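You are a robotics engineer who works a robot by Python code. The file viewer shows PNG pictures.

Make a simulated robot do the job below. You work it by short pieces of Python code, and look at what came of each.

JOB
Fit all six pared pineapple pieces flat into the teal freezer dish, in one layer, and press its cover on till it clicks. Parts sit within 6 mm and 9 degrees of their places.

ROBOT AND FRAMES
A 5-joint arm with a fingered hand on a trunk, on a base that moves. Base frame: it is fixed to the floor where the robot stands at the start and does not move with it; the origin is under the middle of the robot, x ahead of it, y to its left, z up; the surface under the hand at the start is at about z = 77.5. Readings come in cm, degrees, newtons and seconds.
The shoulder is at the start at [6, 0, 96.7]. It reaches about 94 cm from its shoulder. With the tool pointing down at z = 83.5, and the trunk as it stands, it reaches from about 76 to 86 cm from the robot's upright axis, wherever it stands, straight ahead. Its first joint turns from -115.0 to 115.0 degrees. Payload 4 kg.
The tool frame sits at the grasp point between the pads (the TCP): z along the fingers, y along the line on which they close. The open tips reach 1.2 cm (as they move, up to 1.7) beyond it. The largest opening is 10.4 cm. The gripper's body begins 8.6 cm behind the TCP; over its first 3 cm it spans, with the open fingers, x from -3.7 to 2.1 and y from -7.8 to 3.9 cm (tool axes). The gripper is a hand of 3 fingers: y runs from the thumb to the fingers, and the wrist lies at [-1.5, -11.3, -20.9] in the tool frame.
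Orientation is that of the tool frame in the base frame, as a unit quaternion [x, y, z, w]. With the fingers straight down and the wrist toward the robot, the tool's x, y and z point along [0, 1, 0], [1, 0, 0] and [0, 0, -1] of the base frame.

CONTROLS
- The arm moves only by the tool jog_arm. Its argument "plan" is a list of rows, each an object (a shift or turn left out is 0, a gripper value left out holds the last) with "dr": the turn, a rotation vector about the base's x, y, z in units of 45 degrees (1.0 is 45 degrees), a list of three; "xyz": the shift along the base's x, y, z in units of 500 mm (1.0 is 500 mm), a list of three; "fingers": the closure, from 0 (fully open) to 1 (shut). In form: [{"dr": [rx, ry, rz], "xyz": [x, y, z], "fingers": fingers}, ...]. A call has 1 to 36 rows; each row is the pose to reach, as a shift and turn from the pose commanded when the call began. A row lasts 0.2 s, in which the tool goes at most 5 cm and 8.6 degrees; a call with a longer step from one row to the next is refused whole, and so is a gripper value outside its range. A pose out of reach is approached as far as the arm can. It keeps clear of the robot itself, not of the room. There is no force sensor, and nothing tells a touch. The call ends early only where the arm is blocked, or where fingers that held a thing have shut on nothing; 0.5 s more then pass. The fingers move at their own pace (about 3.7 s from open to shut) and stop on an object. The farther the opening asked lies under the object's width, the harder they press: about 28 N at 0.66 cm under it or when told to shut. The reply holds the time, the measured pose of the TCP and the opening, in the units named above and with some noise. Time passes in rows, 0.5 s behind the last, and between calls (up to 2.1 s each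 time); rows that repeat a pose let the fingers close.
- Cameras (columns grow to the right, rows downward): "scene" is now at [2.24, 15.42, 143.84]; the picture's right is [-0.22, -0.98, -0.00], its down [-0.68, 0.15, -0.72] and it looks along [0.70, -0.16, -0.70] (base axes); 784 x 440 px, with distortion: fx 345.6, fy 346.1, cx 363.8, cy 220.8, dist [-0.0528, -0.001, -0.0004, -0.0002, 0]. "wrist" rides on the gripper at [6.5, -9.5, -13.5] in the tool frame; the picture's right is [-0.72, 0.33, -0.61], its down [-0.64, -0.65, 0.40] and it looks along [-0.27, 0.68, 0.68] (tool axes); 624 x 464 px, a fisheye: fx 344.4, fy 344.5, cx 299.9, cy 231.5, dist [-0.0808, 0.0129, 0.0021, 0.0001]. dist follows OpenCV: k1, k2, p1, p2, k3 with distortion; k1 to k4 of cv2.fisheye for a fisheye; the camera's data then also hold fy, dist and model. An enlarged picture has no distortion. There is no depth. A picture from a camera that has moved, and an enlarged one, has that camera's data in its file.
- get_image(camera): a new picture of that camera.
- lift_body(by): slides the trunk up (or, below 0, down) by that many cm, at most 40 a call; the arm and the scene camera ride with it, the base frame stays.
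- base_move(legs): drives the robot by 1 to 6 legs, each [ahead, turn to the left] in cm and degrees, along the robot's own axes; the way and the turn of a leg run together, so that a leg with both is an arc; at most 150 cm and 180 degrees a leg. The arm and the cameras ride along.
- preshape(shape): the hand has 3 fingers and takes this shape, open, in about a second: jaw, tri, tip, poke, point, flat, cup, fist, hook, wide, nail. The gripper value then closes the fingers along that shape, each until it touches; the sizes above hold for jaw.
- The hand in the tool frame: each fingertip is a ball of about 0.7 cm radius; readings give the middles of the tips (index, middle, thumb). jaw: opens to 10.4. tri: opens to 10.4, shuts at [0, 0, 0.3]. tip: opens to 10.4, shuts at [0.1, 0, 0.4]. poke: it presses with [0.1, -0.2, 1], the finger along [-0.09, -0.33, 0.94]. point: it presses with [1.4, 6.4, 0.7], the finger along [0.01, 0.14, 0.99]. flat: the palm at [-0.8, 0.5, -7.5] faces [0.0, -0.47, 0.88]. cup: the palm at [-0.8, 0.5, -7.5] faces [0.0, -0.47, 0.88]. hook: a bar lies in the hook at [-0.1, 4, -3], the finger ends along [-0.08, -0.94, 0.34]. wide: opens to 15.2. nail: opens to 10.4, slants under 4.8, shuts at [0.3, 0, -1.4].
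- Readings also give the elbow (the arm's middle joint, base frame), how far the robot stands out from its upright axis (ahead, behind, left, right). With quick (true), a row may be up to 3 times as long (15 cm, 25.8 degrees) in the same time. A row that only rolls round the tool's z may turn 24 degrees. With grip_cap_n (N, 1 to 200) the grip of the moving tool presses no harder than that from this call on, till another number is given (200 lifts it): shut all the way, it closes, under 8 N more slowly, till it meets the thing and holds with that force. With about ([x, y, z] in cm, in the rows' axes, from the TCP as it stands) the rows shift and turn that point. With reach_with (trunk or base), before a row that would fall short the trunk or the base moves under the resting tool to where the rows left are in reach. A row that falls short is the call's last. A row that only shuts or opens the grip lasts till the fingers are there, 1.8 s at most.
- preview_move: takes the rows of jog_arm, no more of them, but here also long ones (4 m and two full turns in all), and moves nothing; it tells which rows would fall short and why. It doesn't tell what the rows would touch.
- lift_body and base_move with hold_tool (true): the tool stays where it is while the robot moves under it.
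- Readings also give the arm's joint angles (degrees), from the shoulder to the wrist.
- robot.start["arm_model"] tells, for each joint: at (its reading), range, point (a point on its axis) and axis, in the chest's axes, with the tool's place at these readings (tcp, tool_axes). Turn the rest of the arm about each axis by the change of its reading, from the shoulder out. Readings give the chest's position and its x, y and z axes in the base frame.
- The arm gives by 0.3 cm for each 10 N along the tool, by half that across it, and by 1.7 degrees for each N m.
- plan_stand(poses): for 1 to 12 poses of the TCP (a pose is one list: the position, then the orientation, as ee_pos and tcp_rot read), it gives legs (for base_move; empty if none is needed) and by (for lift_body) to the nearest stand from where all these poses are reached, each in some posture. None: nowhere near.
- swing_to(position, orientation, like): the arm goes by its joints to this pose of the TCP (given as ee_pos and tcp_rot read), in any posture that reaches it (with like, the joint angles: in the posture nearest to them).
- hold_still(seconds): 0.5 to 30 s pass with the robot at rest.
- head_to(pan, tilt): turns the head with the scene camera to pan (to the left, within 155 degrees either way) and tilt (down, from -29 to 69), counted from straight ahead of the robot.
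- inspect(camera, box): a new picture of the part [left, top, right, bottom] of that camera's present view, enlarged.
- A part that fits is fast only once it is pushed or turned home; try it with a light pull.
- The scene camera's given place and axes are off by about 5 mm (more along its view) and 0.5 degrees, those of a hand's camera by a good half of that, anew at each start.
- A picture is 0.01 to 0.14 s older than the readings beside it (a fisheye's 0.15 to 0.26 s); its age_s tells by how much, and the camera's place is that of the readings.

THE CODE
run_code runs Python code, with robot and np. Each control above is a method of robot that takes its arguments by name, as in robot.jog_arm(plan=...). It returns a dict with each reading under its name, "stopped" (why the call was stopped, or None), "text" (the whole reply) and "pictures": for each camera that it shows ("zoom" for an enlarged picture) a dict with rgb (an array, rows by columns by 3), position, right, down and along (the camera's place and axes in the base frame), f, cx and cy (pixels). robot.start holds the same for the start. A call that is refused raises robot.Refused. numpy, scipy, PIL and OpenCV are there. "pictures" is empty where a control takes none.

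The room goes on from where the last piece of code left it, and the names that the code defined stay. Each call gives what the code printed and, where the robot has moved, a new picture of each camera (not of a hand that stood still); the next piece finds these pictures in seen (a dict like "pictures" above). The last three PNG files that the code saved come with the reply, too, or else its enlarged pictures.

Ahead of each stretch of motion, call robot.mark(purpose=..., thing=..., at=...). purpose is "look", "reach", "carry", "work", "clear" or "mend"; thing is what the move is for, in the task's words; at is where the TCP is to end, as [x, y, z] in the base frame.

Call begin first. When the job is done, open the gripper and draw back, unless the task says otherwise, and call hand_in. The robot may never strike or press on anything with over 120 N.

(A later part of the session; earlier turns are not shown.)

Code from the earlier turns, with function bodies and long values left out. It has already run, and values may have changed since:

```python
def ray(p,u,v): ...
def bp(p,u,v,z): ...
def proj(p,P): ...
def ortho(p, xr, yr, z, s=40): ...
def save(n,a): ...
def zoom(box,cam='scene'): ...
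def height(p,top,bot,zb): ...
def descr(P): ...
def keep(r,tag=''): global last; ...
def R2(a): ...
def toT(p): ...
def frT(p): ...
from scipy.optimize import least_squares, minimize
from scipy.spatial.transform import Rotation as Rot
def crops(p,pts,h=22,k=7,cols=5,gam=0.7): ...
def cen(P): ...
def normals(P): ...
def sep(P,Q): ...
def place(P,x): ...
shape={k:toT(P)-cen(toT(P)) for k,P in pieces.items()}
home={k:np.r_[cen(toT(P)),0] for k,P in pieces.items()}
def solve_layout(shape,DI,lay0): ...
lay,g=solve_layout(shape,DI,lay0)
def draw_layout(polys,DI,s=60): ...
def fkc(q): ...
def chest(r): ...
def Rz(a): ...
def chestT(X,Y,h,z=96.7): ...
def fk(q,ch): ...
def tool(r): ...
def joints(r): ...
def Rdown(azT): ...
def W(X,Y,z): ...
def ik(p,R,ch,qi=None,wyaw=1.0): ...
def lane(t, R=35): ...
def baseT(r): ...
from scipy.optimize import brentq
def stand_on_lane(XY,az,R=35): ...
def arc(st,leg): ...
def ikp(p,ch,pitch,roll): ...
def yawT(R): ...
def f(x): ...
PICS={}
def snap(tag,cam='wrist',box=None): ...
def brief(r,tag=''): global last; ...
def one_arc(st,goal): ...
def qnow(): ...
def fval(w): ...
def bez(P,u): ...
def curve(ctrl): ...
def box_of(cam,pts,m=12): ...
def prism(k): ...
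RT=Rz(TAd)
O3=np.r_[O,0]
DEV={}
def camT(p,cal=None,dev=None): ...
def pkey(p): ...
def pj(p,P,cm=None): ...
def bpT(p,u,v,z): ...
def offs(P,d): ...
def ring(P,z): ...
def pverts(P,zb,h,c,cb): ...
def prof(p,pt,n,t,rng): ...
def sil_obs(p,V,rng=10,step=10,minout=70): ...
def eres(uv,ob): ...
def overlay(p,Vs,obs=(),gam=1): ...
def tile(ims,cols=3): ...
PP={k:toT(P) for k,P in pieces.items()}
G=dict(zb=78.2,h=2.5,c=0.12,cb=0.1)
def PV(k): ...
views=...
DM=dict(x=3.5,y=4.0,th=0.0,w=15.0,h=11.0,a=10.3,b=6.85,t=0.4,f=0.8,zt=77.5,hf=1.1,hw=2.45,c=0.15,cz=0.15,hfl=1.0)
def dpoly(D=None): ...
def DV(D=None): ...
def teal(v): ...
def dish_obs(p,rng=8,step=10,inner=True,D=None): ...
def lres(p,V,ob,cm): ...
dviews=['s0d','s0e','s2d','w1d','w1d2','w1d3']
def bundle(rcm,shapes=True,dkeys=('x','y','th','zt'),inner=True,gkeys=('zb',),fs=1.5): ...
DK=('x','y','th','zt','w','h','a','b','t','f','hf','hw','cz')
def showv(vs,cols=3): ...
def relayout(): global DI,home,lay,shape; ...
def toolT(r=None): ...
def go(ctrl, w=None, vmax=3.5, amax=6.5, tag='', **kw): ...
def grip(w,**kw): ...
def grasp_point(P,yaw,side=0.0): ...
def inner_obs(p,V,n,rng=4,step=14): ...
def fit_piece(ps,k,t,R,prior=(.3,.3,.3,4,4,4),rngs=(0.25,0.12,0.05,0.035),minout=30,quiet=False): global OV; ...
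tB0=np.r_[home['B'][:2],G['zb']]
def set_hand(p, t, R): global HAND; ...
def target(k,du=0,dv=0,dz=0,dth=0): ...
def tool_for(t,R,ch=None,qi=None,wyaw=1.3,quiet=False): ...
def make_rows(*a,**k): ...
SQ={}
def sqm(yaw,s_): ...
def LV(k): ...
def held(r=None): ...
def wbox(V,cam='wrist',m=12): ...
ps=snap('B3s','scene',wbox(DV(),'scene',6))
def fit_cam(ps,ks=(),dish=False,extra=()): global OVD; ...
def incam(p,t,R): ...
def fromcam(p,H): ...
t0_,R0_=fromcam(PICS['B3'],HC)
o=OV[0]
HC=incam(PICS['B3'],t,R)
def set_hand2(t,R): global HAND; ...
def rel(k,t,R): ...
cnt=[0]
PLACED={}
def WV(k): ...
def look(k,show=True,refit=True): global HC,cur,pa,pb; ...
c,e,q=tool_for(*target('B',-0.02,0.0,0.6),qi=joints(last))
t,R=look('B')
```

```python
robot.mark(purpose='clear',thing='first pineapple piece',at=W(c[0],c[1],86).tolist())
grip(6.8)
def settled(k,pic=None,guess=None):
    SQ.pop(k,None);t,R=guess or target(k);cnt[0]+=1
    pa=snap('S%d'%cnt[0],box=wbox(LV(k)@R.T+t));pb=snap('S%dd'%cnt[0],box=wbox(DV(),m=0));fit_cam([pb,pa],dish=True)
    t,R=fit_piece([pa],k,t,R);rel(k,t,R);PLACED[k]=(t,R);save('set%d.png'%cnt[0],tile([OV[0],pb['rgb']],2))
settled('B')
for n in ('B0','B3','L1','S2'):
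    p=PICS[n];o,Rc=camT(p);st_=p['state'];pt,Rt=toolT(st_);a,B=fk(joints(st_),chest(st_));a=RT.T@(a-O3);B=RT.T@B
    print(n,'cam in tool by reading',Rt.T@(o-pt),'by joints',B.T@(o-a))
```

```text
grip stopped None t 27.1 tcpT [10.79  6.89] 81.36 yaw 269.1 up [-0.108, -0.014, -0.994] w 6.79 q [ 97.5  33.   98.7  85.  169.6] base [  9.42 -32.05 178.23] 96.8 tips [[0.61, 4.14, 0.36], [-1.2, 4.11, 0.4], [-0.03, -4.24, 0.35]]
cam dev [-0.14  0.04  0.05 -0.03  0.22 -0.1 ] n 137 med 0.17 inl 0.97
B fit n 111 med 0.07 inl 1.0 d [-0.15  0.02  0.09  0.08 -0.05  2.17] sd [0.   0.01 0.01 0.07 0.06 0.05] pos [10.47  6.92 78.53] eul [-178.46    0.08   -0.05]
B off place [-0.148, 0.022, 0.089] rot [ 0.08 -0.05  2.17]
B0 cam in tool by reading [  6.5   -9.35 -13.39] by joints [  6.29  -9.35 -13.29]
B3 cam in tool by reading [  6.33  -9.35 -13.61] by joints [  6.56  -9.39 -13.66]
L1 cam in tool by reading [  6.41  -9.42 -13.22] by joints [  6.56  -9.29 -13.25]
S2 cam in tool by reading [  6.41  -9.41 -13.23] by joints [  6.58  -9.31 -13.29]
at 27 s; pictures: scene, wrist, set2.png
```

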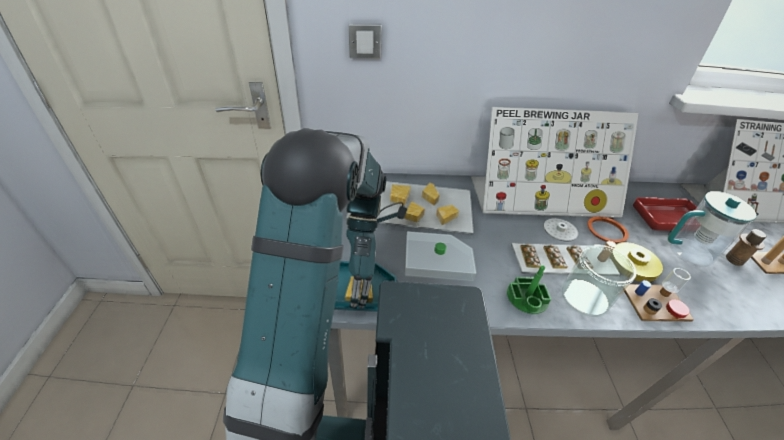

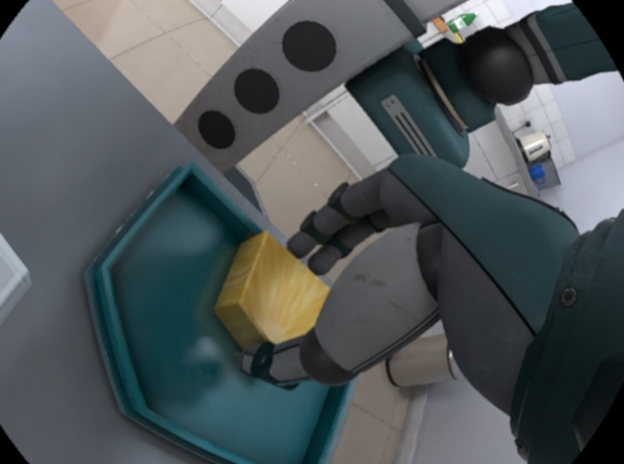

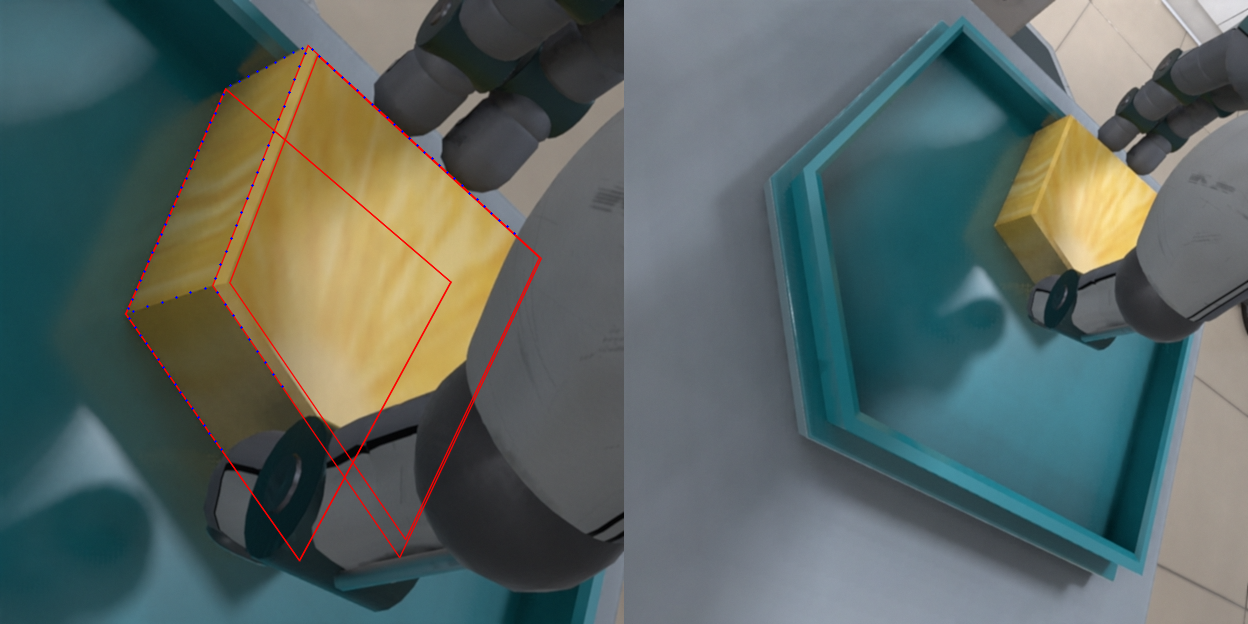

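```python
ps2=snap('B4s','scene',wbox(DV(),'scene',6))
dviews+=['B3d','L1d'];views['B0']='B'
for i in range(2): OB,rr=bundle(0.07,True,DK,gkeys=('zb','h','c'),fs=0.7)
for k,v in DEV.items(): print(k,v)
for (v,k,ob),r in zip(OB,rr):
    if v in('B3d','L1d'): print(v,[(int(i),int((ob[:,0]==i).sum()),np.median(r[ob[:,0]==i]).round(2).item()) for i in np.unique(ob[:,0])])
fit_cam(ps2,dish=True)
save('o4.png',tile([overlay(PICS[v],[],[ob]) for (v,k,ob) in OB if v in('B3d','L1d')]+[PICS['B3s']['rgb'],overlay(ps2,[(WV('B'),4)])],2))
```

```text
med 0.08 {'wrist': array([ 0.11, -0.07,  0.06, -0.14, -0.3 , -0.01]), 'scene': array([ 0.13,  0.1 ,  0.37,  0.3 , -0.22,  0.08])} {'zb': 78.268, 'h': 2.518, 'c': 0.154, 'cb': 0.002} {'x': 3.458, 'y': 4.242, 'th': 0.112, 'zt': 77.475, 'w': 15.095, 'h': 11.081, 'a': 10.555, 'b': 7.054, 't': 0.397, 'f': 0.845, 'hf': 0.922, 'hw': 2.511, 'cz': 0.169}
med 0.09 {'wrist': array([ 0.11, -0.07,  0.06, -0.14, -0.3 , -0.01]), 'scene': array([ 0.13,  0.1 ,  0.37,  0.3 , -0.22,  0.09])} {'zb': 78.268, 'h': 2.518, 'c': 0.153, 'cb': 0.002} {'x': 3.459, 'y': 4.242, 'th': 0.112, 'zt': 77.475, 'w': 15.095, 'h': 11.081, 'a': 10.555, 'b': 7.054, 't': 0.397, 'f': 0.845, 'hf': 0.922, 'hw': 2.511, 'cz': 0.169}
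('scene', np.float64(-18.7), np.float64(-2.6), np.float64(144.2)) [ 0.01 -0.    0.   -0.    0.01 -0.02]
('scene', np.float64(-3.4), np.float64(22.8), np.float64(141.0)) [-0.02  0.01  0.    0.07 -0.02 -0.01]
('scene', np.float64(2.2), np.float64(15.4), np.float64(143.8)) [ 0.01  0.05  0.05  0.02 -0.02  0.01]
('scene', np.float64(9.2), np.float64(38.6), np.float64(144.2)) [ 0.02 -0.05 -0.05 -0.07  0.01  0.03]
('wrist', np.float64(47.9), np.float64(3.1), np.float64(115.3)) [-0.   -0.04 -0.    0.05 -0.02  0.04]
('wrist', np.float64(74.9), np.float64(-2.0), np.float64(100.8)) [-0.06  0.05 -0.09 -0.05 -0.23 -0.05]
('wrist', np.float64(75.7), np.float64(31.9), np.float64(115.4)) [ 0.   -0.    0.04  0.03  0.03  0.06]
('wrist', np.float64(76.3), np.float64(-2.2), np.float64(93.3)) [ 0.07 -0.03  0.06  0.01  0.05 -0.  ]
('wrist', np.float64(76.3), np.float64(-2.3), np.float64(93.3)) [ 0.09 -0.04  0.1   0.01  0.1  -0.  ]
('scene', np.float64(9.2), np.float64(38.5), np.float64(144.2)) [ 0.03  0.07 -0.04 -0.   -0.02 -0.05]
('wrist', np.float64(51.3), np.float64(-0.4), np.float64(96.3)) [ 0.09  0.   -0.08 -0.05  0.03  0.02]
('scene', np.float64(9.1), np.float64(38.6), np.float64(144.2)) [ 0.   -0.01  0.11 -0.03  0.01 -0.02]
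('wrist', np.float64(51.0), np.float64(-0.4), np.float64(94.0)) [-0.08 -0.    0.07 -0.03  0.07 -0.07]
B3d [(6, 12, -0.03), (8, 16, -0.01), (10, 8, -0.03), (12, 8, 0.01), (14, 10, -0.0), (20, 7, 0.09), (24, 8, -0.02)]
L1d [(6, 12, -0.08), (8, 16, -0.15), (10, 7, -0.06), (12, 7, 0.08), (14, 10, 0.11), (20, 6, -0.08), (24, 9, -0.09)]
cam dev [-0.01 -0.    0.11 -0.03  0.   -0.05] n 94 med 0.06 inl 0.98
at 27 s; pictures: o4.png
```

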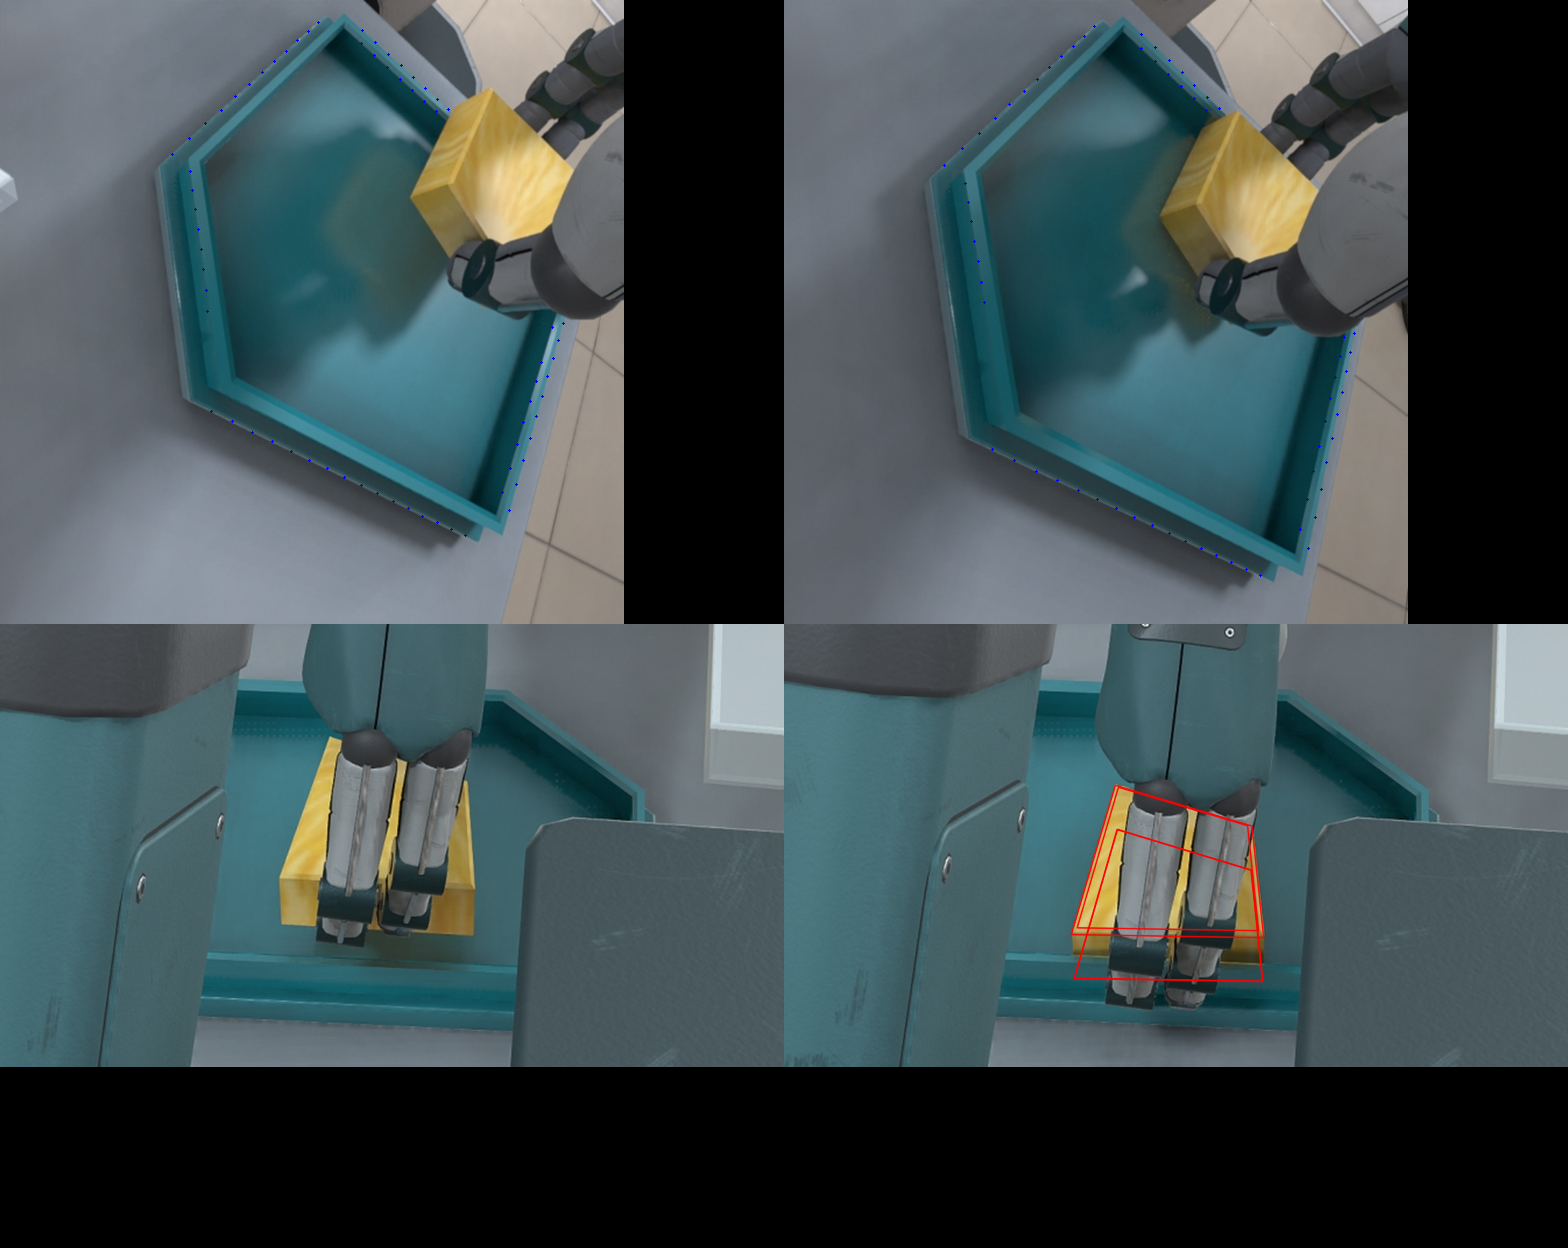

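```python
relayout()
fit_cam([PICS['S2d'],PICS['S2']],dish=True);PLACED['B']=fit_piece([PICS['S2']],'B',*PLACED['B']);rel('B',*PLACED['B'])
print(np.degrees(np.arctan2(*normals(PP['A']).T[::-1])))
q,e,R=ikp(W(*home['A'][:2],80.6),chest(last),143,3);print(q,yawT(R))
g=grasp_point(PP['A'],yawT(R));print(g)
p0=toolT()[0];ZG=G['zb']+G['h']-0.17
robot.mark(purpose='reach',thing='second pineapple piece',at=W(*g,ZG).tolist())
qn=qnow();pi_,ro=qn[1:4].sum(),qn[4]
ctrl=[[p0[0],p0[1],89,pi_,ro],[p0[0],p0[1]+3,91,pi_,ro],[g[0],g[1]-5,90,143,3],[*g,89,143,3],[*g,83.5,143,3]]
rows,path=make_rows(curve(ctrl),3.0,7.4);print(path[:4],path[-4:],len(rows))
go(ctrl,w=6.8,vmax=3.0,amax=7.4)
def before_pick(k,ks=None):
    cnt[0]+=1;p=snap('P%s%d'%(k,cnt[0]),box=wbox(PV(k)));p['tag']='P%s%d'%(k,cnt[0]);fit_cam(p,ks or k)
    o,Rc=camT(p);pt,Rt=toolT();pv=o-Rt@np.array([6.43,-9.4,-13.38]);print('tcp by vision',pv,'reading',pt);return p,pv
p,pv=before_pick('A')
```

```text
gap 0.091583794602381 {'A': ([12.402, 2.609], -77.3), 'B': ([7.161, 2.615], 179.3), 'C': ([2.864, 8.038], 5.2), 'D': ([2.142, 2.553], 23.8), 'E': ([11.94, 7.465], 34.6), 'F': ([7.638, 8.004], 56.3)}
cam dev [-0.09  0.02  0.07 -0.02  0.11 -0.06] n 136 med 0.13 inl 0.99
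B fit n 111 med 0.07 inl 1.0 d [-0.   -0.03  0.02  0.06 -0.06 -0.01] sd [0.   0.01 0.01 0.07 0.06 0.05] pos [10.47  6.9  78.55] eul [-178.46    0.14   -0.11]
B off place [-0.146, 0.028, 0.078] rot [ 0.14 -0.11  2.16]
[-97.19 -12.44  77.56 152.58]
[95.02 45.32 78.33 19.35  3.  ] 80.81721598584511
index,middle,thumb 3.34 3.24 3.03 width 4.92
[ 9.95 37.74]
[[ 10.79   6.93  82.52  97.79  31.76  98.47  86.43 169.26]
 [ 10.78   7.39  84.78  97.82  29.83  97.13  88.99 167.67]
 [ 10.75   8.73  86.7   98.06  28.11  95.42  89.59 161.29]
 [ 10.72   9.99  87.57  98.33  27.22  94.43  88.5  154.56]] [[10.   35.06 87.51 95.77 37.64 78.71 30.96 12.74]
 [ 9.97 36.53 86.55 95.29 39.62 77.62 27.33  6.54]
 [ 9.95 37.62 84.65 95.   42.18 76.8  24.08  3.15]
 [ 9.95 37.74 83.5  94.98 43.2  77.01 22.79  3.  ]] 29
 stopped None t 33.4 tcpT [ 9.97 37.9 ] 83.41 yaw 80.8 up [0.037, 0.004, -0.999] w 6.88 q [94.8 43.3 77.  22.6  3.4] base [  9.41 -32.06 178.23] 96.8 tips [[0.59, 4.13, 0.33], [-1.2, 4.11, 0.4], [-0.03, -4.24, 0.35]]
cam dev [ 0.04 -0.11  0.07 -0.07  0.08 -0.08] n 104 med 0.22 inl 0.78
tcp by vision [ 9.83 37.85 83.55] reading [ 9.97 37.9  83.41]
at 33 s; pictures: scene, wrist, 085_zoom.png
```

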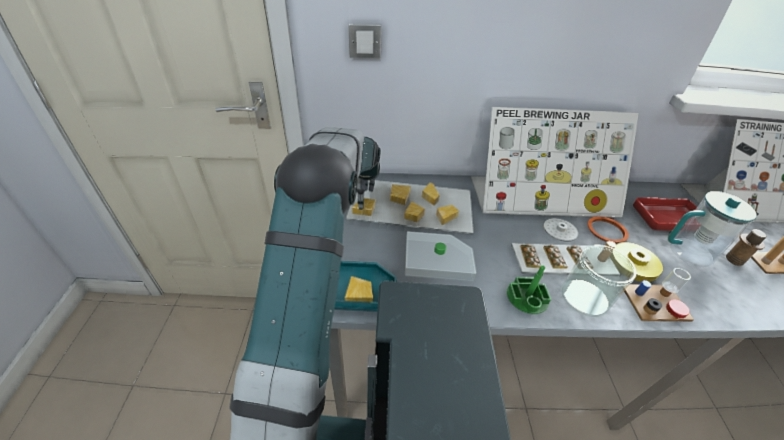

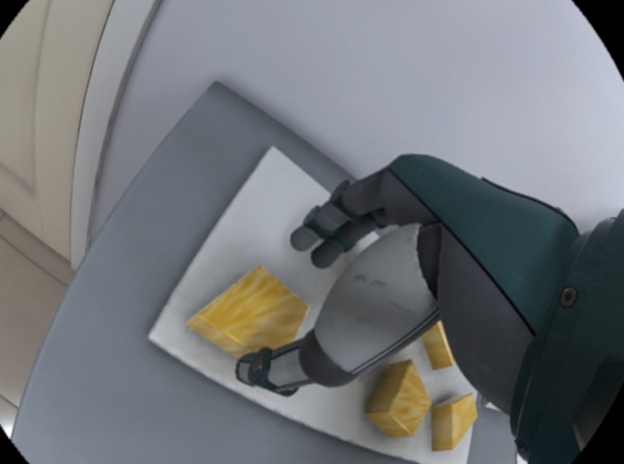

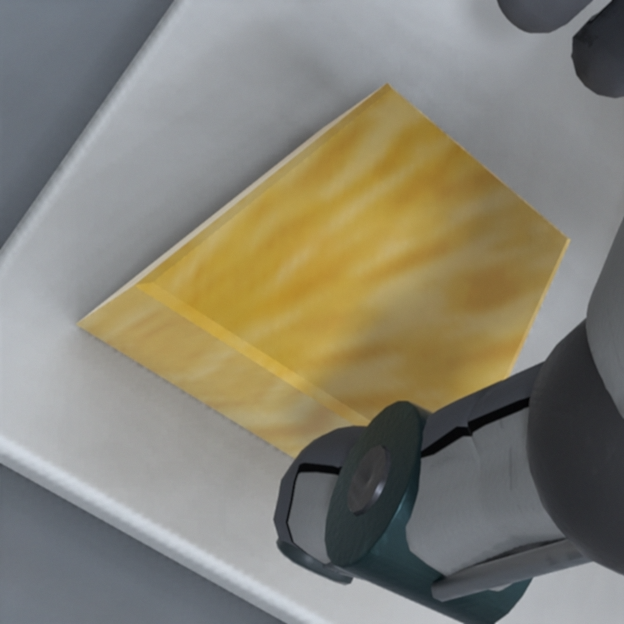

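```python
def pick(k,g,pv,roll,pitch=143,force=6,zg=None):
    global HC
    zg=zg or ZG
    pm=RT.T@(fk(qnow(),chest(last))[0]-O3);e=np.r_[g,zg]+pm-pv
    go([[e[0],e[1],e[2]+1.5,pitch,roll],[*e,pitch,roll]],vmax=1.5)
    p,pv=before_pick(k);views[p['tag']]=k;err=pv-np.r_[g,zg];print('err',err)
    if not(-0.2<err[2]<0.12 and np.linalg.norm(err[:2])<0.4): print('NOT CLOSED');return
    close(k,p,force)
def close(k,p,force=6):
    global HC
    grip(0,grip_cap_n=force);after_grip(k,p)
def after_grip(k,p):
    global HC
    cnt[0]+=1;p2=snap('G%s%d'%(k,cnt[0]),box=wbox(PV(k)));DEV[pkey(p2)]=DEV[pkey(p)]
    t0=np.r_[home[k][:2],G['zb']];SQ.pop(k,None);tb,Rb=fit_piece([p],k,t0,np.eye(3));yaw=yawT(tool(last)[1]);zs=[]
    for s_ in (1,0.97):
        SQ[k]=sqm(yaw,s_);zs.append(fit_piece([p2],k,t0,np.eye(3),rngs=(.45,.25,.12,.05,.035))[0][2])
    s_=float(np.clip(1-0.03*(tb[2]-zs[0])/(zs[1]-zs[0]),0.95,1));print('squeeze',s_);SQ[k]=sqm(yaw,s_)
    t,R=fit_piece([p2],k,t0,np.eye(3),rngs=(.45,.25,.12,.05,.035));HC=incam(p2,t,R);set_hand2(t,R);save('grip%d.png'%cnt[0],OV[0])
views[p['tag']]='A'
pick('A',g,pv,3)
```

```text
stopped None t 34.6 tcpT [ 9.98 37.68] 80.47 yaw 80.5 up [0.035, 0.003, -0.999] w 6.88 q [94.9 45.5 78.2 19.2  3.4] base [  9.41 -32.04 178.23] 96.8 tips [[0.59, 4.13, 0.33], [-1.2, 4.11, 0.4], [-0.03, -4.24, 0.35]]
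cam dev [-0.05 -0.03  0.14 -0.14  0.11 -0.05] n 83 med 0.12 inl 0.78
tcp by vision [ 9.94 37.75 80.51] reading [ 9.98 37.68 80.47]
err [-0.01  0.02 -0.1 ]
grip stopped None t 36.2 tcpT [ 9.98 37.68] 80.44 yaw 80.5 up [0.035, 0.003, -0.999] w 4.39 q [94.9 45.5 78.2 19.1  3.4] base [  9.41 -32.04 178.23] 96.8 tips [[0.59, 2.91, 0.41], [-1.09, 2.85, 0.42], [0.05, -3.08, 0.32]]
A fit n 104 med 0.1 inl 0.84 d [ 0.01 -0.    0.   -0.03  0.27  0.11] sd [0.01 0.   0.01 0.05 0.14 0.07] pos [ 9.98 37.6  78.27] eul [ 0.11 -0.03  0.27]
A fit n 76 med 0.16 inl 0.75 d [ 0.06 -0.06 -0.27  2.34 -0.44 -0.62] sd [0.01 0.01 0.03 0.74 0.26 0.08] pos [10.05 37.62 78.  ] eul [-0.63  2.34 -0.45]
A fit n 93 med 0.15 inl 0.81 d [-0.06 -0.25  0.13  0.21  0.71 -0.17] sd [0.01 0.01 0.01 0.06 0.15 0.07] pos [ 9.9  37.36 78.39] eul [-0.17  0.21  0.71]
squeeze 0.9791498027019102
A fit n 92 med 0.12 inl 0.79 d [-0.03 -0.19  0.03  0.02  0.54 -0.31] sd [0.01 0.01 0.01 0.06 0.15 0.07] pos [ 9.93 37.41 78.3 ] eul [-0.31  0.02  0.54]
at 36 s; pictures: scene, wrist, grip5.png
```

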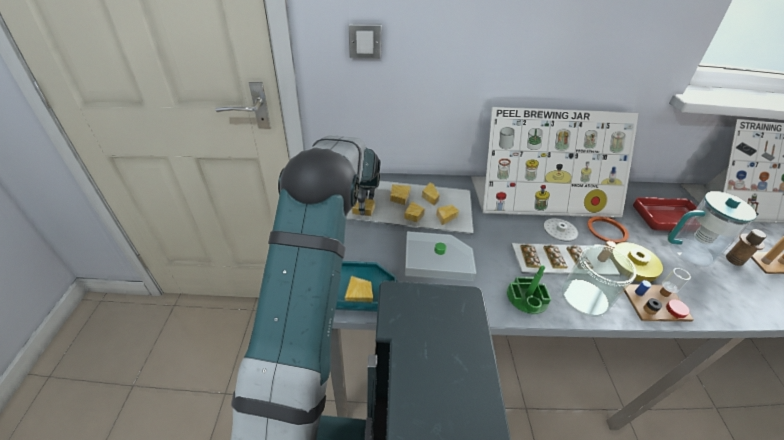

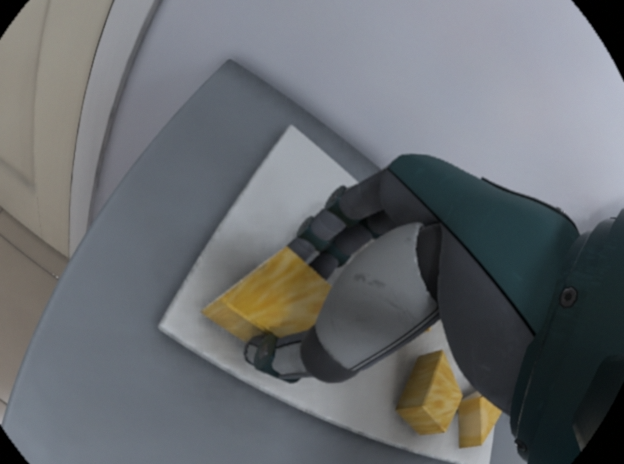

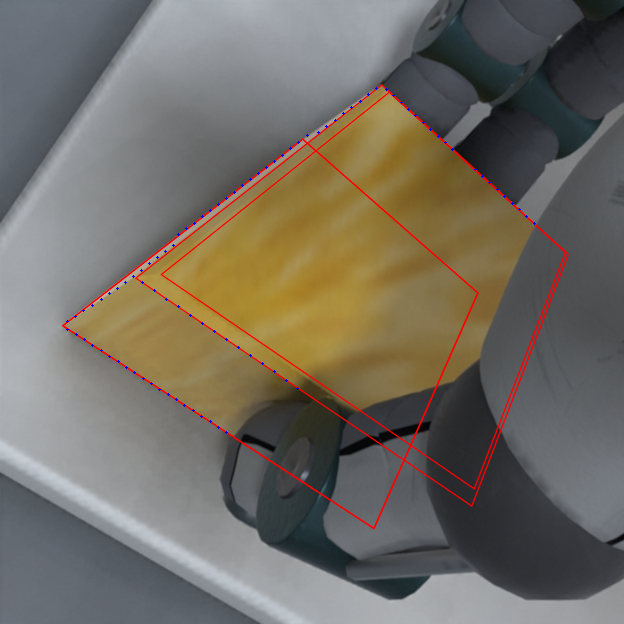

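```python
def lane_dist(b):
    d=np.array(b[:2])-3;return np.hypot(*d) if (d<0).all() else -d.min()
def sweep(st,legs):
    out=[]
    for l in legs:
        out+=[arc(st,np.array(l)*f_) for f_ in np.linspace(0.1,1,10)];st=out[-1]
    return np.array(out)
def plan_base(errf,t0,t1,R=35,single=None):
    # errf(chest): signed error that is zero on a good stand
    st=baseT(last);z=last['chest position'][2]
    t=brentq(lambda t:errf(chestT(*lane(t,R),z)),t0,t1,xtol=0.02);goal=np.array(lane(t,R));print('lane t',round(t,1),goal)
    l=one_arc(st,goal);best=None
    for n in (1,2):
        x0=np.array(l) if n==1 else np.r_[l,l]/2
        def f(x):
            legs=x.reshape(-1,2);S=sweep(st,legs);ld=np.array([lane_dist(b) for b in S])
            return np.r_[30*errf(chestT(*S[-1],z)),(S[-1,2]-goal[2])/4,(ld[-1]-R)/0.7,np.minimum(ld-R+0.8,0)*1.5,(ld-R)*0.1,(x-x0)*0.005]
        r=least_squares(f,x0,diff_step=None,x_scale=5,jac=lambda x:np.array([(f(x+0.05*e)-f(x-0.05*e))/0.1 for e in np.eye(len(x))]).T,max_nfev=12)
        best=r.x.reshape(-1,2);S=sweep(st,best);print(n,'cost',round(r.cost,2),best.ravel(),'end',S[-1],'least way to leg',min(lane_dist(b) for b in S).round(1),'err',round(errf(chestT(*S[-1],z)),2))
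        if (r.cost<2.5 and single is None) or single: break
    return best.tolist(),chestT(*S[-1],z)
def place_err(k): return lambda ch:tool_for(*target(k,dz=2),ch=ch,quiet=True)[1][2]
legs,ch2=plan_base(place_err('A'),38,54)
c2,e,q2=tool_for(*target('A',dz=7),ch=ch2)
pn=fk(q2,chest(last))[0];print(toT(pn),pn[2])
for b in sweep(baseT(last),legs)[1::2]: print(b,toT(fk(q2,chestT(*b))[0]))
```

```text
lane t 46.5 [-30.99  -5.36 103.82]
1 cost 13.27 [ 52.06 -62.23] end [-32.19  -5.15 116.01] least way to leg 32.8 err -0.0
2 cost 0.04 [ 12.13  -6.33  40.55 -68.12] end [-30.99  -5.36 103.79] least way to leg 34.5 err 0.0
q [ 98.16   8.8  123.96  10.     2.45] rot err [0. 0. 0.] pos err 0.0
[10.22 16.64] 87.60524634737368
[  6.99 -31.94 176.97] [ 8.87 16.71]
[  4.57 -31.79 175.7 ] [ 7.53 16.81]
[  2.15 -31.58 174.44] [ 6.18 16.94]
[ -0.26 -31.31 173.17] [ 4.84 17.11]
[ -2.67 -31.   171.91] [ 3.5 17.3]
[-10.49 -28.92 158.28] [ 6.89 16.56]
[-17.6  -25.05 144.66] [10.   15.06]
[-23.59 -19.62 131.03] [12.68 12.86]
[-28.14 -12.93 117.41] [14.76 10.09]
[-30.99  -5.36 103.79] [16.13  6.91]
at 36 s; pictures: none, as the robot has not moved
```

```python
def carry(k,legs,ch2,dz=5.5):
    c2,e,q2=tool_for(*target(k,dz=dz),ch=ch2);pn=fk(q2,chest(last))[0];p0=toolT()[0];g=toT(pn)
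    robot.mark(purpose='carry',thing=NAME[k],at=W(c2[0],c2[1],c2[2]-dz+1).tolist())
    r=go([[p0[0],p0[1],p0[2]+7,None,None],[p0[0],p0[1],p0[2]+8,None,None],[*g,pn[2],c2[3],c2[4]]],vmax=3.0)
    if r['stopped'] or r['width']<2: return
    if legs: brief(robot.base_move(legs=legs),'base')
NAME=dict(B='first pineapple piece',A='second pineapple piece',E='third pineapple piece',F='fourth pineapple piece',C='fifth pineapple piece',D='sixth pineapple piece')
carry('A',legs,ch2)
t,R=look('A');tool_for(*target('A',dz=2))
```

```text
q [ 98.16  10.47 124.79   7.5    2.45] rot err [0. 0. 0.] pos err 0.0
 stopped None t 38.8 tcpT [10.24 16.62] 86.17 yaw 78.3 up [0.027, 0.001, -1.0] w 4.34 q [ 98.   10.5 124.6   7.8   2.4] base [  9.41 -32.06 178.23] 96.8 tips [[0.61, 2.75, 0.35], [-1.09, 2.85, 0.42], [0.05, -3.08, 0.32]]
base stopped None t 43.4 tcpT [16.55  6.57] 86.01 yaw 3.5 up [0.025, 0.0, -1.0] w 4.34 q [ 98.   10.6 124.5   7.9   2.4] base [-30.73  -5.34 103.36] 96.64 tips [[0.61, 2.75, 0.35], [-1.09, 2.85, 0.42], [0.05, -3.08, 0.32]]
cam dev [-0.21  0.13  0.08  0.3  -0.08  0.13] n 122 med 0.13 inl 0.96
by the grasp picture: A off place [0.323, -0.254, 5.426] rot [ 0.3   0.03 -0.07]
A fit n 79 med 0.1 inl 0.99 d [ 0.08 -0.   -0.15 -0.03 -2.03 -0.59] sd [0.01 0.01 0.02 0.15 0.66 0.06] pos [16.33  6.62 83.75] eul [-77.84   0.26  -2.01]
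A off place [0.475, -0.256, 5.273] rot [ 0.27 -2.01 -0.65]
q [ 97.79  14.55 124.98   5.45   1.88] rot err [-0.09 -0.01 -0.03] pos err 0.0
at 43 s; pictures: scene, wrist, look6.png
```

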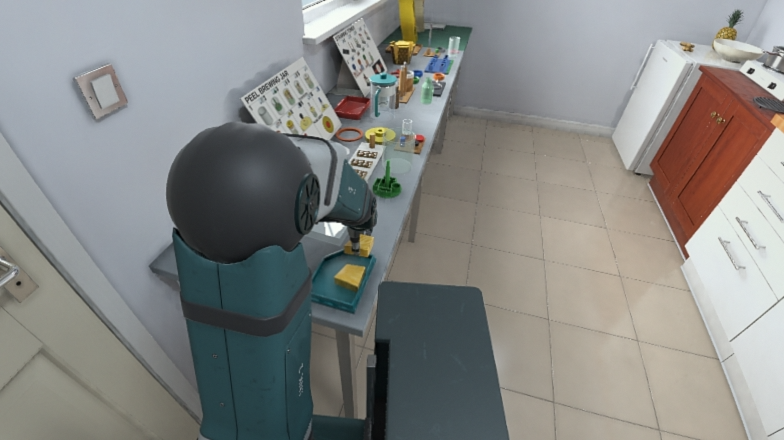

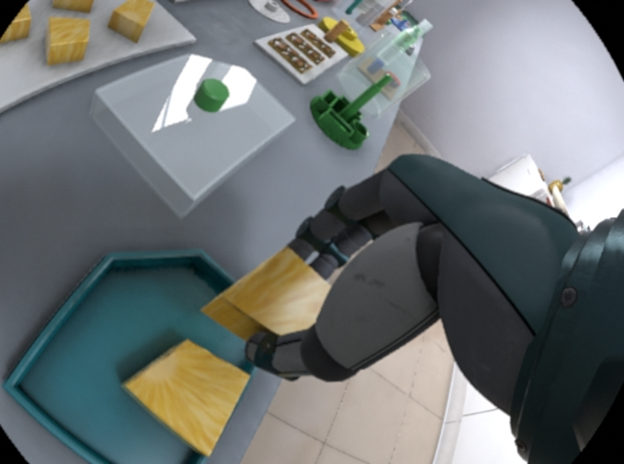

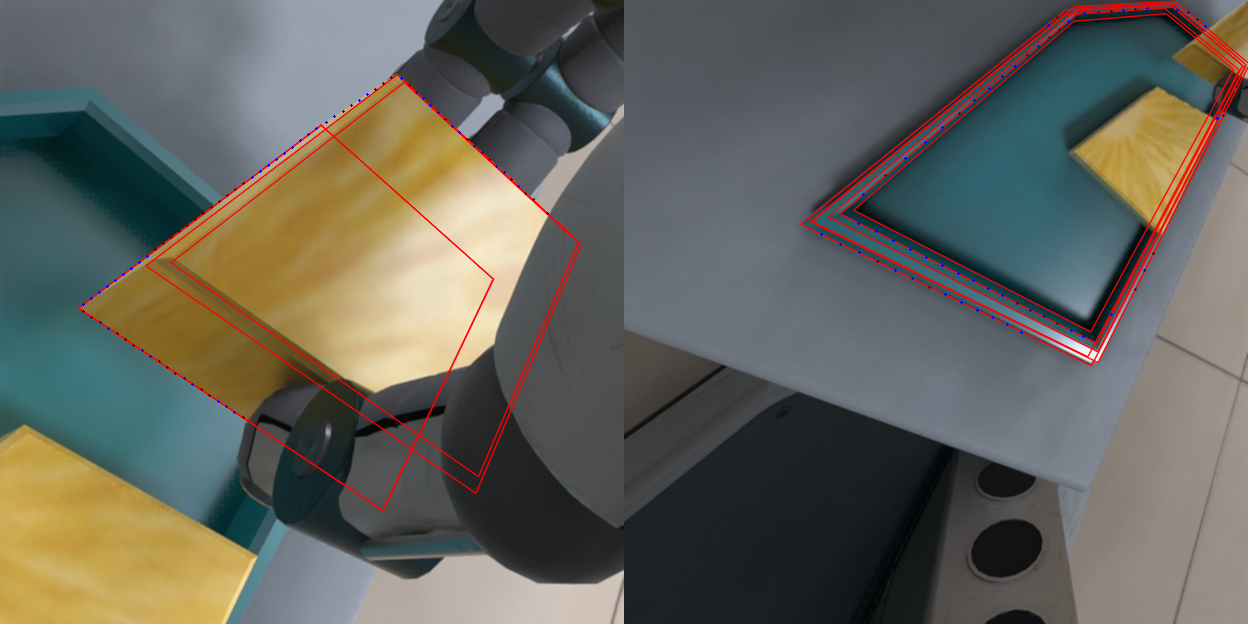

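```python
TILES=[[50,220,250,420],[150,290,324,464],[20,320,160,460],[70,110,270,310]]
def dish_views(scene=True):
    cnt[0]+=1;T=[snap('T%d_%d'%(cnt[0],i),box=b) for i,b in enumerate(TILES)];fit_cam(T,dish=True)
    ps=None
    if scene:
        ps=snap('T%d_s'%cnt[0],'scene',wbox(np.vstack([DV(),DV()+[0,0,4]]),'scene',3))
        try: fit_cam(ps,dish=True)
        except Exception as e: print('scene fit failed',e)
    return T,ps
def look(k,refit=True,prior=(.05,.05,.05,1,1,1)):
    global HC,cur,pa,T,ps
    T,ps=dish_views();t,R=fromcam(T[0],HC);pa=snap('L%d'%cnt[0],box=wbox(LV(k)@R.T+t));print('as before:',end=' ');rel(k,t,R)
    t2,R2_=fit_piece([pa],k,t,R,prior=prior,rngs=(0.069,0.05,0.035));rel(k,t2,R2_);o=OV[0]
    if refit: t,R=t2,R2_;HC=incam(pa,t,R)
    set_hand2(t,R);cur=(t,R);n=len(shape[k])
    save('look%d.png'%cnt[0],np.hstack([o,np.pad(overlay(ps,[(LV(k)@R.T+t,n)]+[(WV(j),len(shape[j])) for j in PLACED]),((0,624-443),(0,0),(0,0)))]))
    gaps(k,t,R);return t,R
def flat(k,t,R): return (np.c_[shape[k],np.zeros(len(shape[k]))]@R.T+t)[:,:2]
def gaps(k,t,R):
    P=flat(k,t,R);D=dpoly();N=normals(D);g={n:round(float((-(P-D[i])@N[i]).min()),2) for i,n in enumerate(('bottom','right','chamfer','top','left'))}
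    for j in PLACED:
        if j!=k: g[j]=round(float(sep(P,flat(j,*PLACED[j]))),2)
    print(k,'gaps',{a:b for a,b in g.items() if b<1.2})
def refit_placed(k,pics,free=False):
    t,R=PLACED[k]
    if not free: t=np.r_[t[:2],DM['zt']+1.02];R=Rz(np.degrees(np.arctan2(R[1,0],R[0,0])))
    PLACED[k]=fit_piece(pics,k,t,R,prior=(.3,.3,.3,4,4,4) if free else (.3,.3,.002,.02,.02,4));rel(k,*PLACED[k]);gaps(k,*PLACED[k])
HC=incam(PICS['GA5'],*fit_piece([PICS['GA5']],'A',np.r_[home['A'][:2],G['zb']],np.eye(3),rngs=(.45,.25,.12,.05,.035)))
t,R=look('A');fit_piece([pa,ps],'A',t,R);refit_placed('B',T[:2]+[ps],True);refit_placed('B',T[:2]+[ps])
tool_for(*target('A',dz=2))
pc=snap('cov1',box=[80,40,305,225]);snap('wDF',box=[0,0,165,80])
```

```text
A fit n 92 med 0.12 inl 0.79 d [-0.03 -0.19  0.03  0.02  0.54 -0.31] sd [0.01 0.01 0.01 0.06 0.15 0.07] pos [ 9.93 37.41 78.3 ] eul [-0.31  0.02  0.54]
cam dev [-0.31  0.07  0.06  0.23  0.16 -0.13] n 285 med 0.14 inl 1.0
cam dev [-0.05  0.05  0.04  0.    0.07 -0.11] n 157 med 0.1 inl 0.92
as before: A off place [0.321, -0.225, 5.442] rot [-0.06 -0.02 -0.04]
A fit n 86 med 0.16 inl 0.9 d [ 0.09  0.03 -0.08 -0.01  0.33 -0.63] sd [0.01 0.   0.01 0.15 0.06 0.05] pos [16.25  6.68 83.84] eul [-77.85  -0.07   0.31]
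A off place [0.398, -0.199, 5.364] rot [-0.07  0.31 -0.67]
A gaps {'bottom': -0.12, 'right': -0.31, 'B': 0.51}
A fit n 127 med 0.2 inl 0.85 d [ 0.   -0.   -0.01 -0.03  0.    0.01] sd [0.   0.   0.01 0.14 0.06 0.05] pos [16.26  6.67 83.83] eul [-77.84  -0.1    0.31]
B fit n 182 med 0.14 inl 0.81 d [ 0.01  0.03  0.06 -0.17 -0.18 -0.02] sd [0.   0.   0.01 0.2  0.13 0.06] pos [10.49  6.92 78.61] eul [-178.48   -0.04   -0.29]
B off place [-0.125, 0.051, 0.138] rot [-0.04 -0.29  2.14]
B gaps {'bottom': 0.03}
B fit n 194 med 0.29 inl 0.57 d [ 0.04 -0.05  0.   -0.   -0.   -0.11] sd [0.   0.   0.   0.02 0.02 0.05] pos [10.53  6.87 78.5 ] eul [-178.6   -0.    -0. ]
B off place [-0.086, 0.003, 0.021] rot [-0.   -0.    2.03]
B gaps {'bottom': -0.01}
q [ 97.86  14.08 126.87   1.69   1.85] rot err [-0.24 -0.02 -0.1 ] pos err 0.0
at 43 s; pictures: look7.png
```

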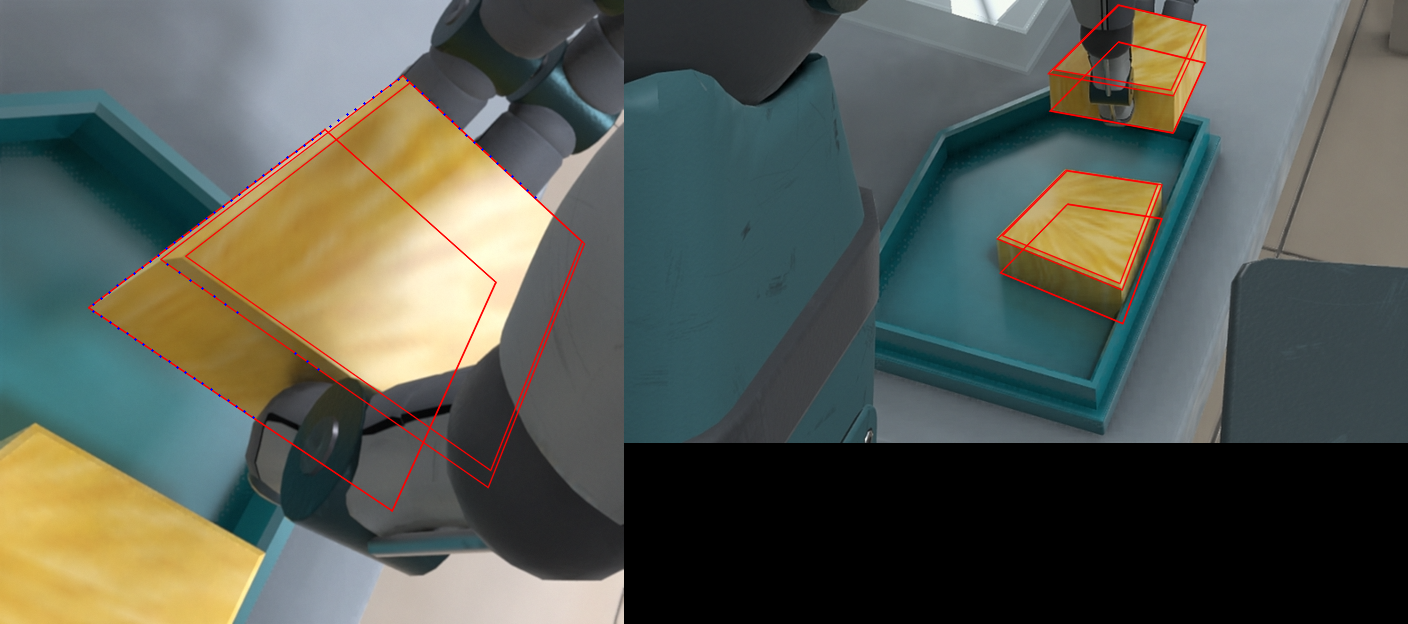

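```python
FLOOR=1.11;DM['hfl']=FLOOR
def target(k,du=0,dv=0,dz=0,dth=0):
    xy=place(np.array([lay[k][:2]+[du,dv]]),[DM['x'],DM['y'],np.radians(DM['th'])])[0]
    return np.r_[xy,DM['zt']+FLOOR+dz],Rz(np.degrees(lay[k][2])+DM['th']+dth)
def refit_placed(k,pics,free=False):
    t,R=PLACED[k]
    if not free: t=np.r_[t[:2],DM['zt']+FLOOR];R=Rz(np.degrees(np.arctan2(R[1,0],R[0,0])))
    PLACED[k]=fit_piece(pics,k,t,R,prior=(.3,.3,.3,4,4,4) if free else (.3,.3,.002,.02,.02,4));rel(k,*PLACED[k]);gaps(k,*PLACED[k])
refit_placed('B',T[:2]+[ps])
def lower(k,du,dv,dz,dth=0,vmax=1.0):
    c,e,q=tool_for(*target(k,du,dv,dz,dth),qi=joints(last));z0=fk(qnow(),chest(last))[0][2];gaps(k,*target(k,du,dv,dz,dth))
    return go([[c[0],c[1],z0*0.7+c[2]*0.3,c[3],c[4]],[c[0],c[1],z0*0.4+c[2]*0.6,c[3],c[4]],c],vmax=vmax)
lower('A',-0.04,0.0,1.55)
t,R=look('A')
```

```text
B fit n 187 med 0.17 inl 0.78 d [-0.04  0.04  0.   -0.   -0.01  0.01] sd [0.   0.   0.   0.02 0.02 0.05] pos [10.49  6.91 78.59] eul [-178.58   -0.     -0.01]
B off place [-0.123, 0.042, 0.001] rot [-0.   -0.01  2.04]
B gaps {'bottom': 0.03}
q [ 97.86  14.47 127.07   1.11   1.85] rot err [-0.24 -0.02 -0.1 ] pos err 0.0
A gaps {'bottom': 0.09, 'right': 0.13, 'B': 0.09}
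 stopped None t 44.9 tcpT [16.06  6.7 ] 82.4 yaw 3.9 up [0.023, -0.001, -1.0] w 4.43 q [ 97.8  14.5 126.9   1.5   2.2] base [-30.73  -5.34 103.35] 96.64 tips [[0.51, 2.82, 0.47], [-1.15, 2.73, 0.22], [0.08, -3.11, 0.41]]
cam dev [ 0.15 -0.15 -0.01  0.02  0.12 -0.05] n 250 med 0.12 inl 0.92
cam dev [-0.    0.03  0.03 -0.01  0.07 -0.07] n 125 med 0.1 inl 0.85
as before: A off place [0.011, -0.187, 1.842] rot [-0.18  0.34 -0.43]
A fit n 82 med 0.15 inl 0.99 d [-0.07 -0.    0.03 -2.26 -0.97 -1.28] sd [0.01 0.   0.01 0.13 0.06 0.05] pos [15.83  6.61 80.46] eul [-78.89  -2.44  -0.59]
A off place [-0.027, -0.266, 1.871] rot [-2.43 -0.63 -1.72]
A gaps {'bottom': -0.23, 'right': 0.09, 'B': 0.02}
at 45 s; pictures: scene, wrist, look8.png
```

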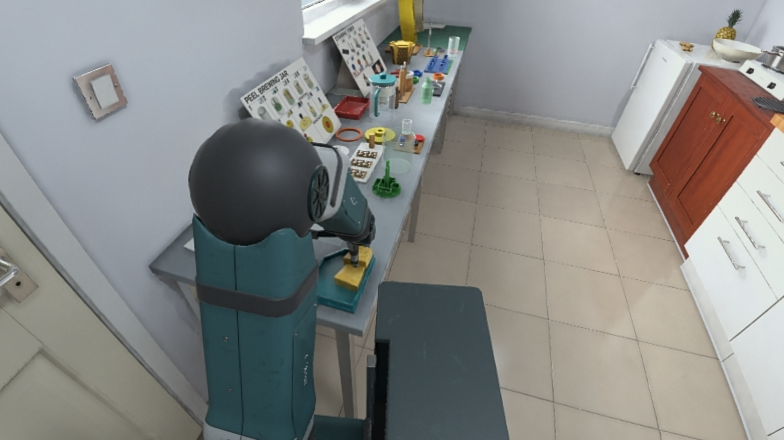

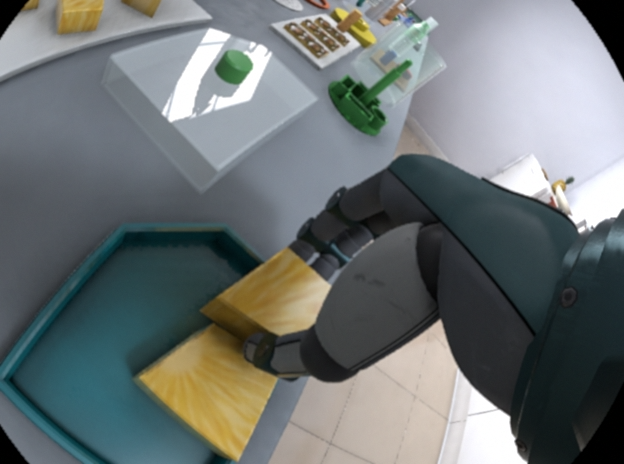

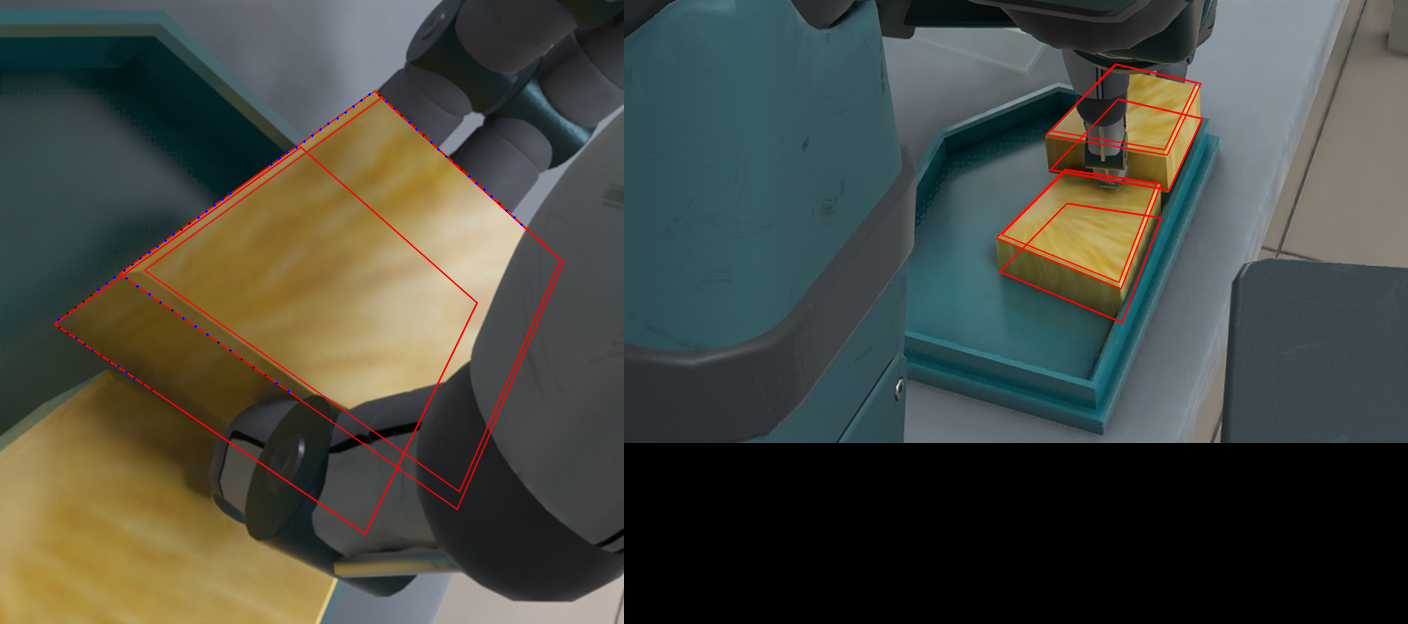

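```python
t2,R2_=fit_piece([pa,ps],'A',t,R);rel('A',t2,R2_)
refit_placed('B',T[:3]+[ps])
z=snap('x1','scene',[332,243,380,292]);z2=snap('x2',box=[195,300,285,390])
gm=lambda im,g=0.6:(255*(im/255.)**g).astype(np.uint8)
save('o5.png',tile([gm(z['rgb']),gm(z2['rgb'])],2))
for n in ('T7_0','T8_0'):
    p=PICS[n];o,Rc=camT(p);st_=p['state'];pt,Rt=toolT(st_);a,B=fk(joints(st_),chest(st_));a=RT.T@(a-O3);B=RT.T@B
    print(n,'cam in tool by reading',Rt.T@(o-pt),'by joints',B.T@(o-a),'given',Rt.T@(p['_p']-pt),Rot.from_matrix(B.T@Rc).as_euler('zxy',degrees=True))
```

```text
A fit n 98 med 0.2 inl 0.82 d [-0.    0.   -0.07 -0.34 -2.19  0.06] sd [0.01 0.   0.01 0.13 0.37 0.05] pos [15.9   6.6  80.39] eul [-78.82  -2.78  -2.79]
A off place [0.043, -0.276, 1.804] rot [-2.74 -2.83 -1.7 ]
B fit n 146 med 0.25 inl 0.63 d [-0.02 -0.01  0.   -0.    0.   -0.13] sd [0.   0.   0.   0.02 0.02 0.05] pos [10.47  6.91 78.59] eul [-178.72   -0.      0.  ]
B off place [-0.144, 0.036, 0.001] rot [-0.    0.    1.91]
B gaps {'bottom': 0.03}
T7_0 cam in tool by reading [  6.59  -9.49 -13.41] by joints [  6.42  -9.48 -13.47] given [  6.47  -9.51 -13.62] [153.11 -43.1  -21.37]
T8_0 cam in tool by reading [  6.49  -9.39 -13.61] by joints [  6.35  -9.41 -13.72] given [  6.54  -9.65 -13.4 ] [153.17 -42.92 -21.4 ]
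at 45 s; pictures: o5.png
```

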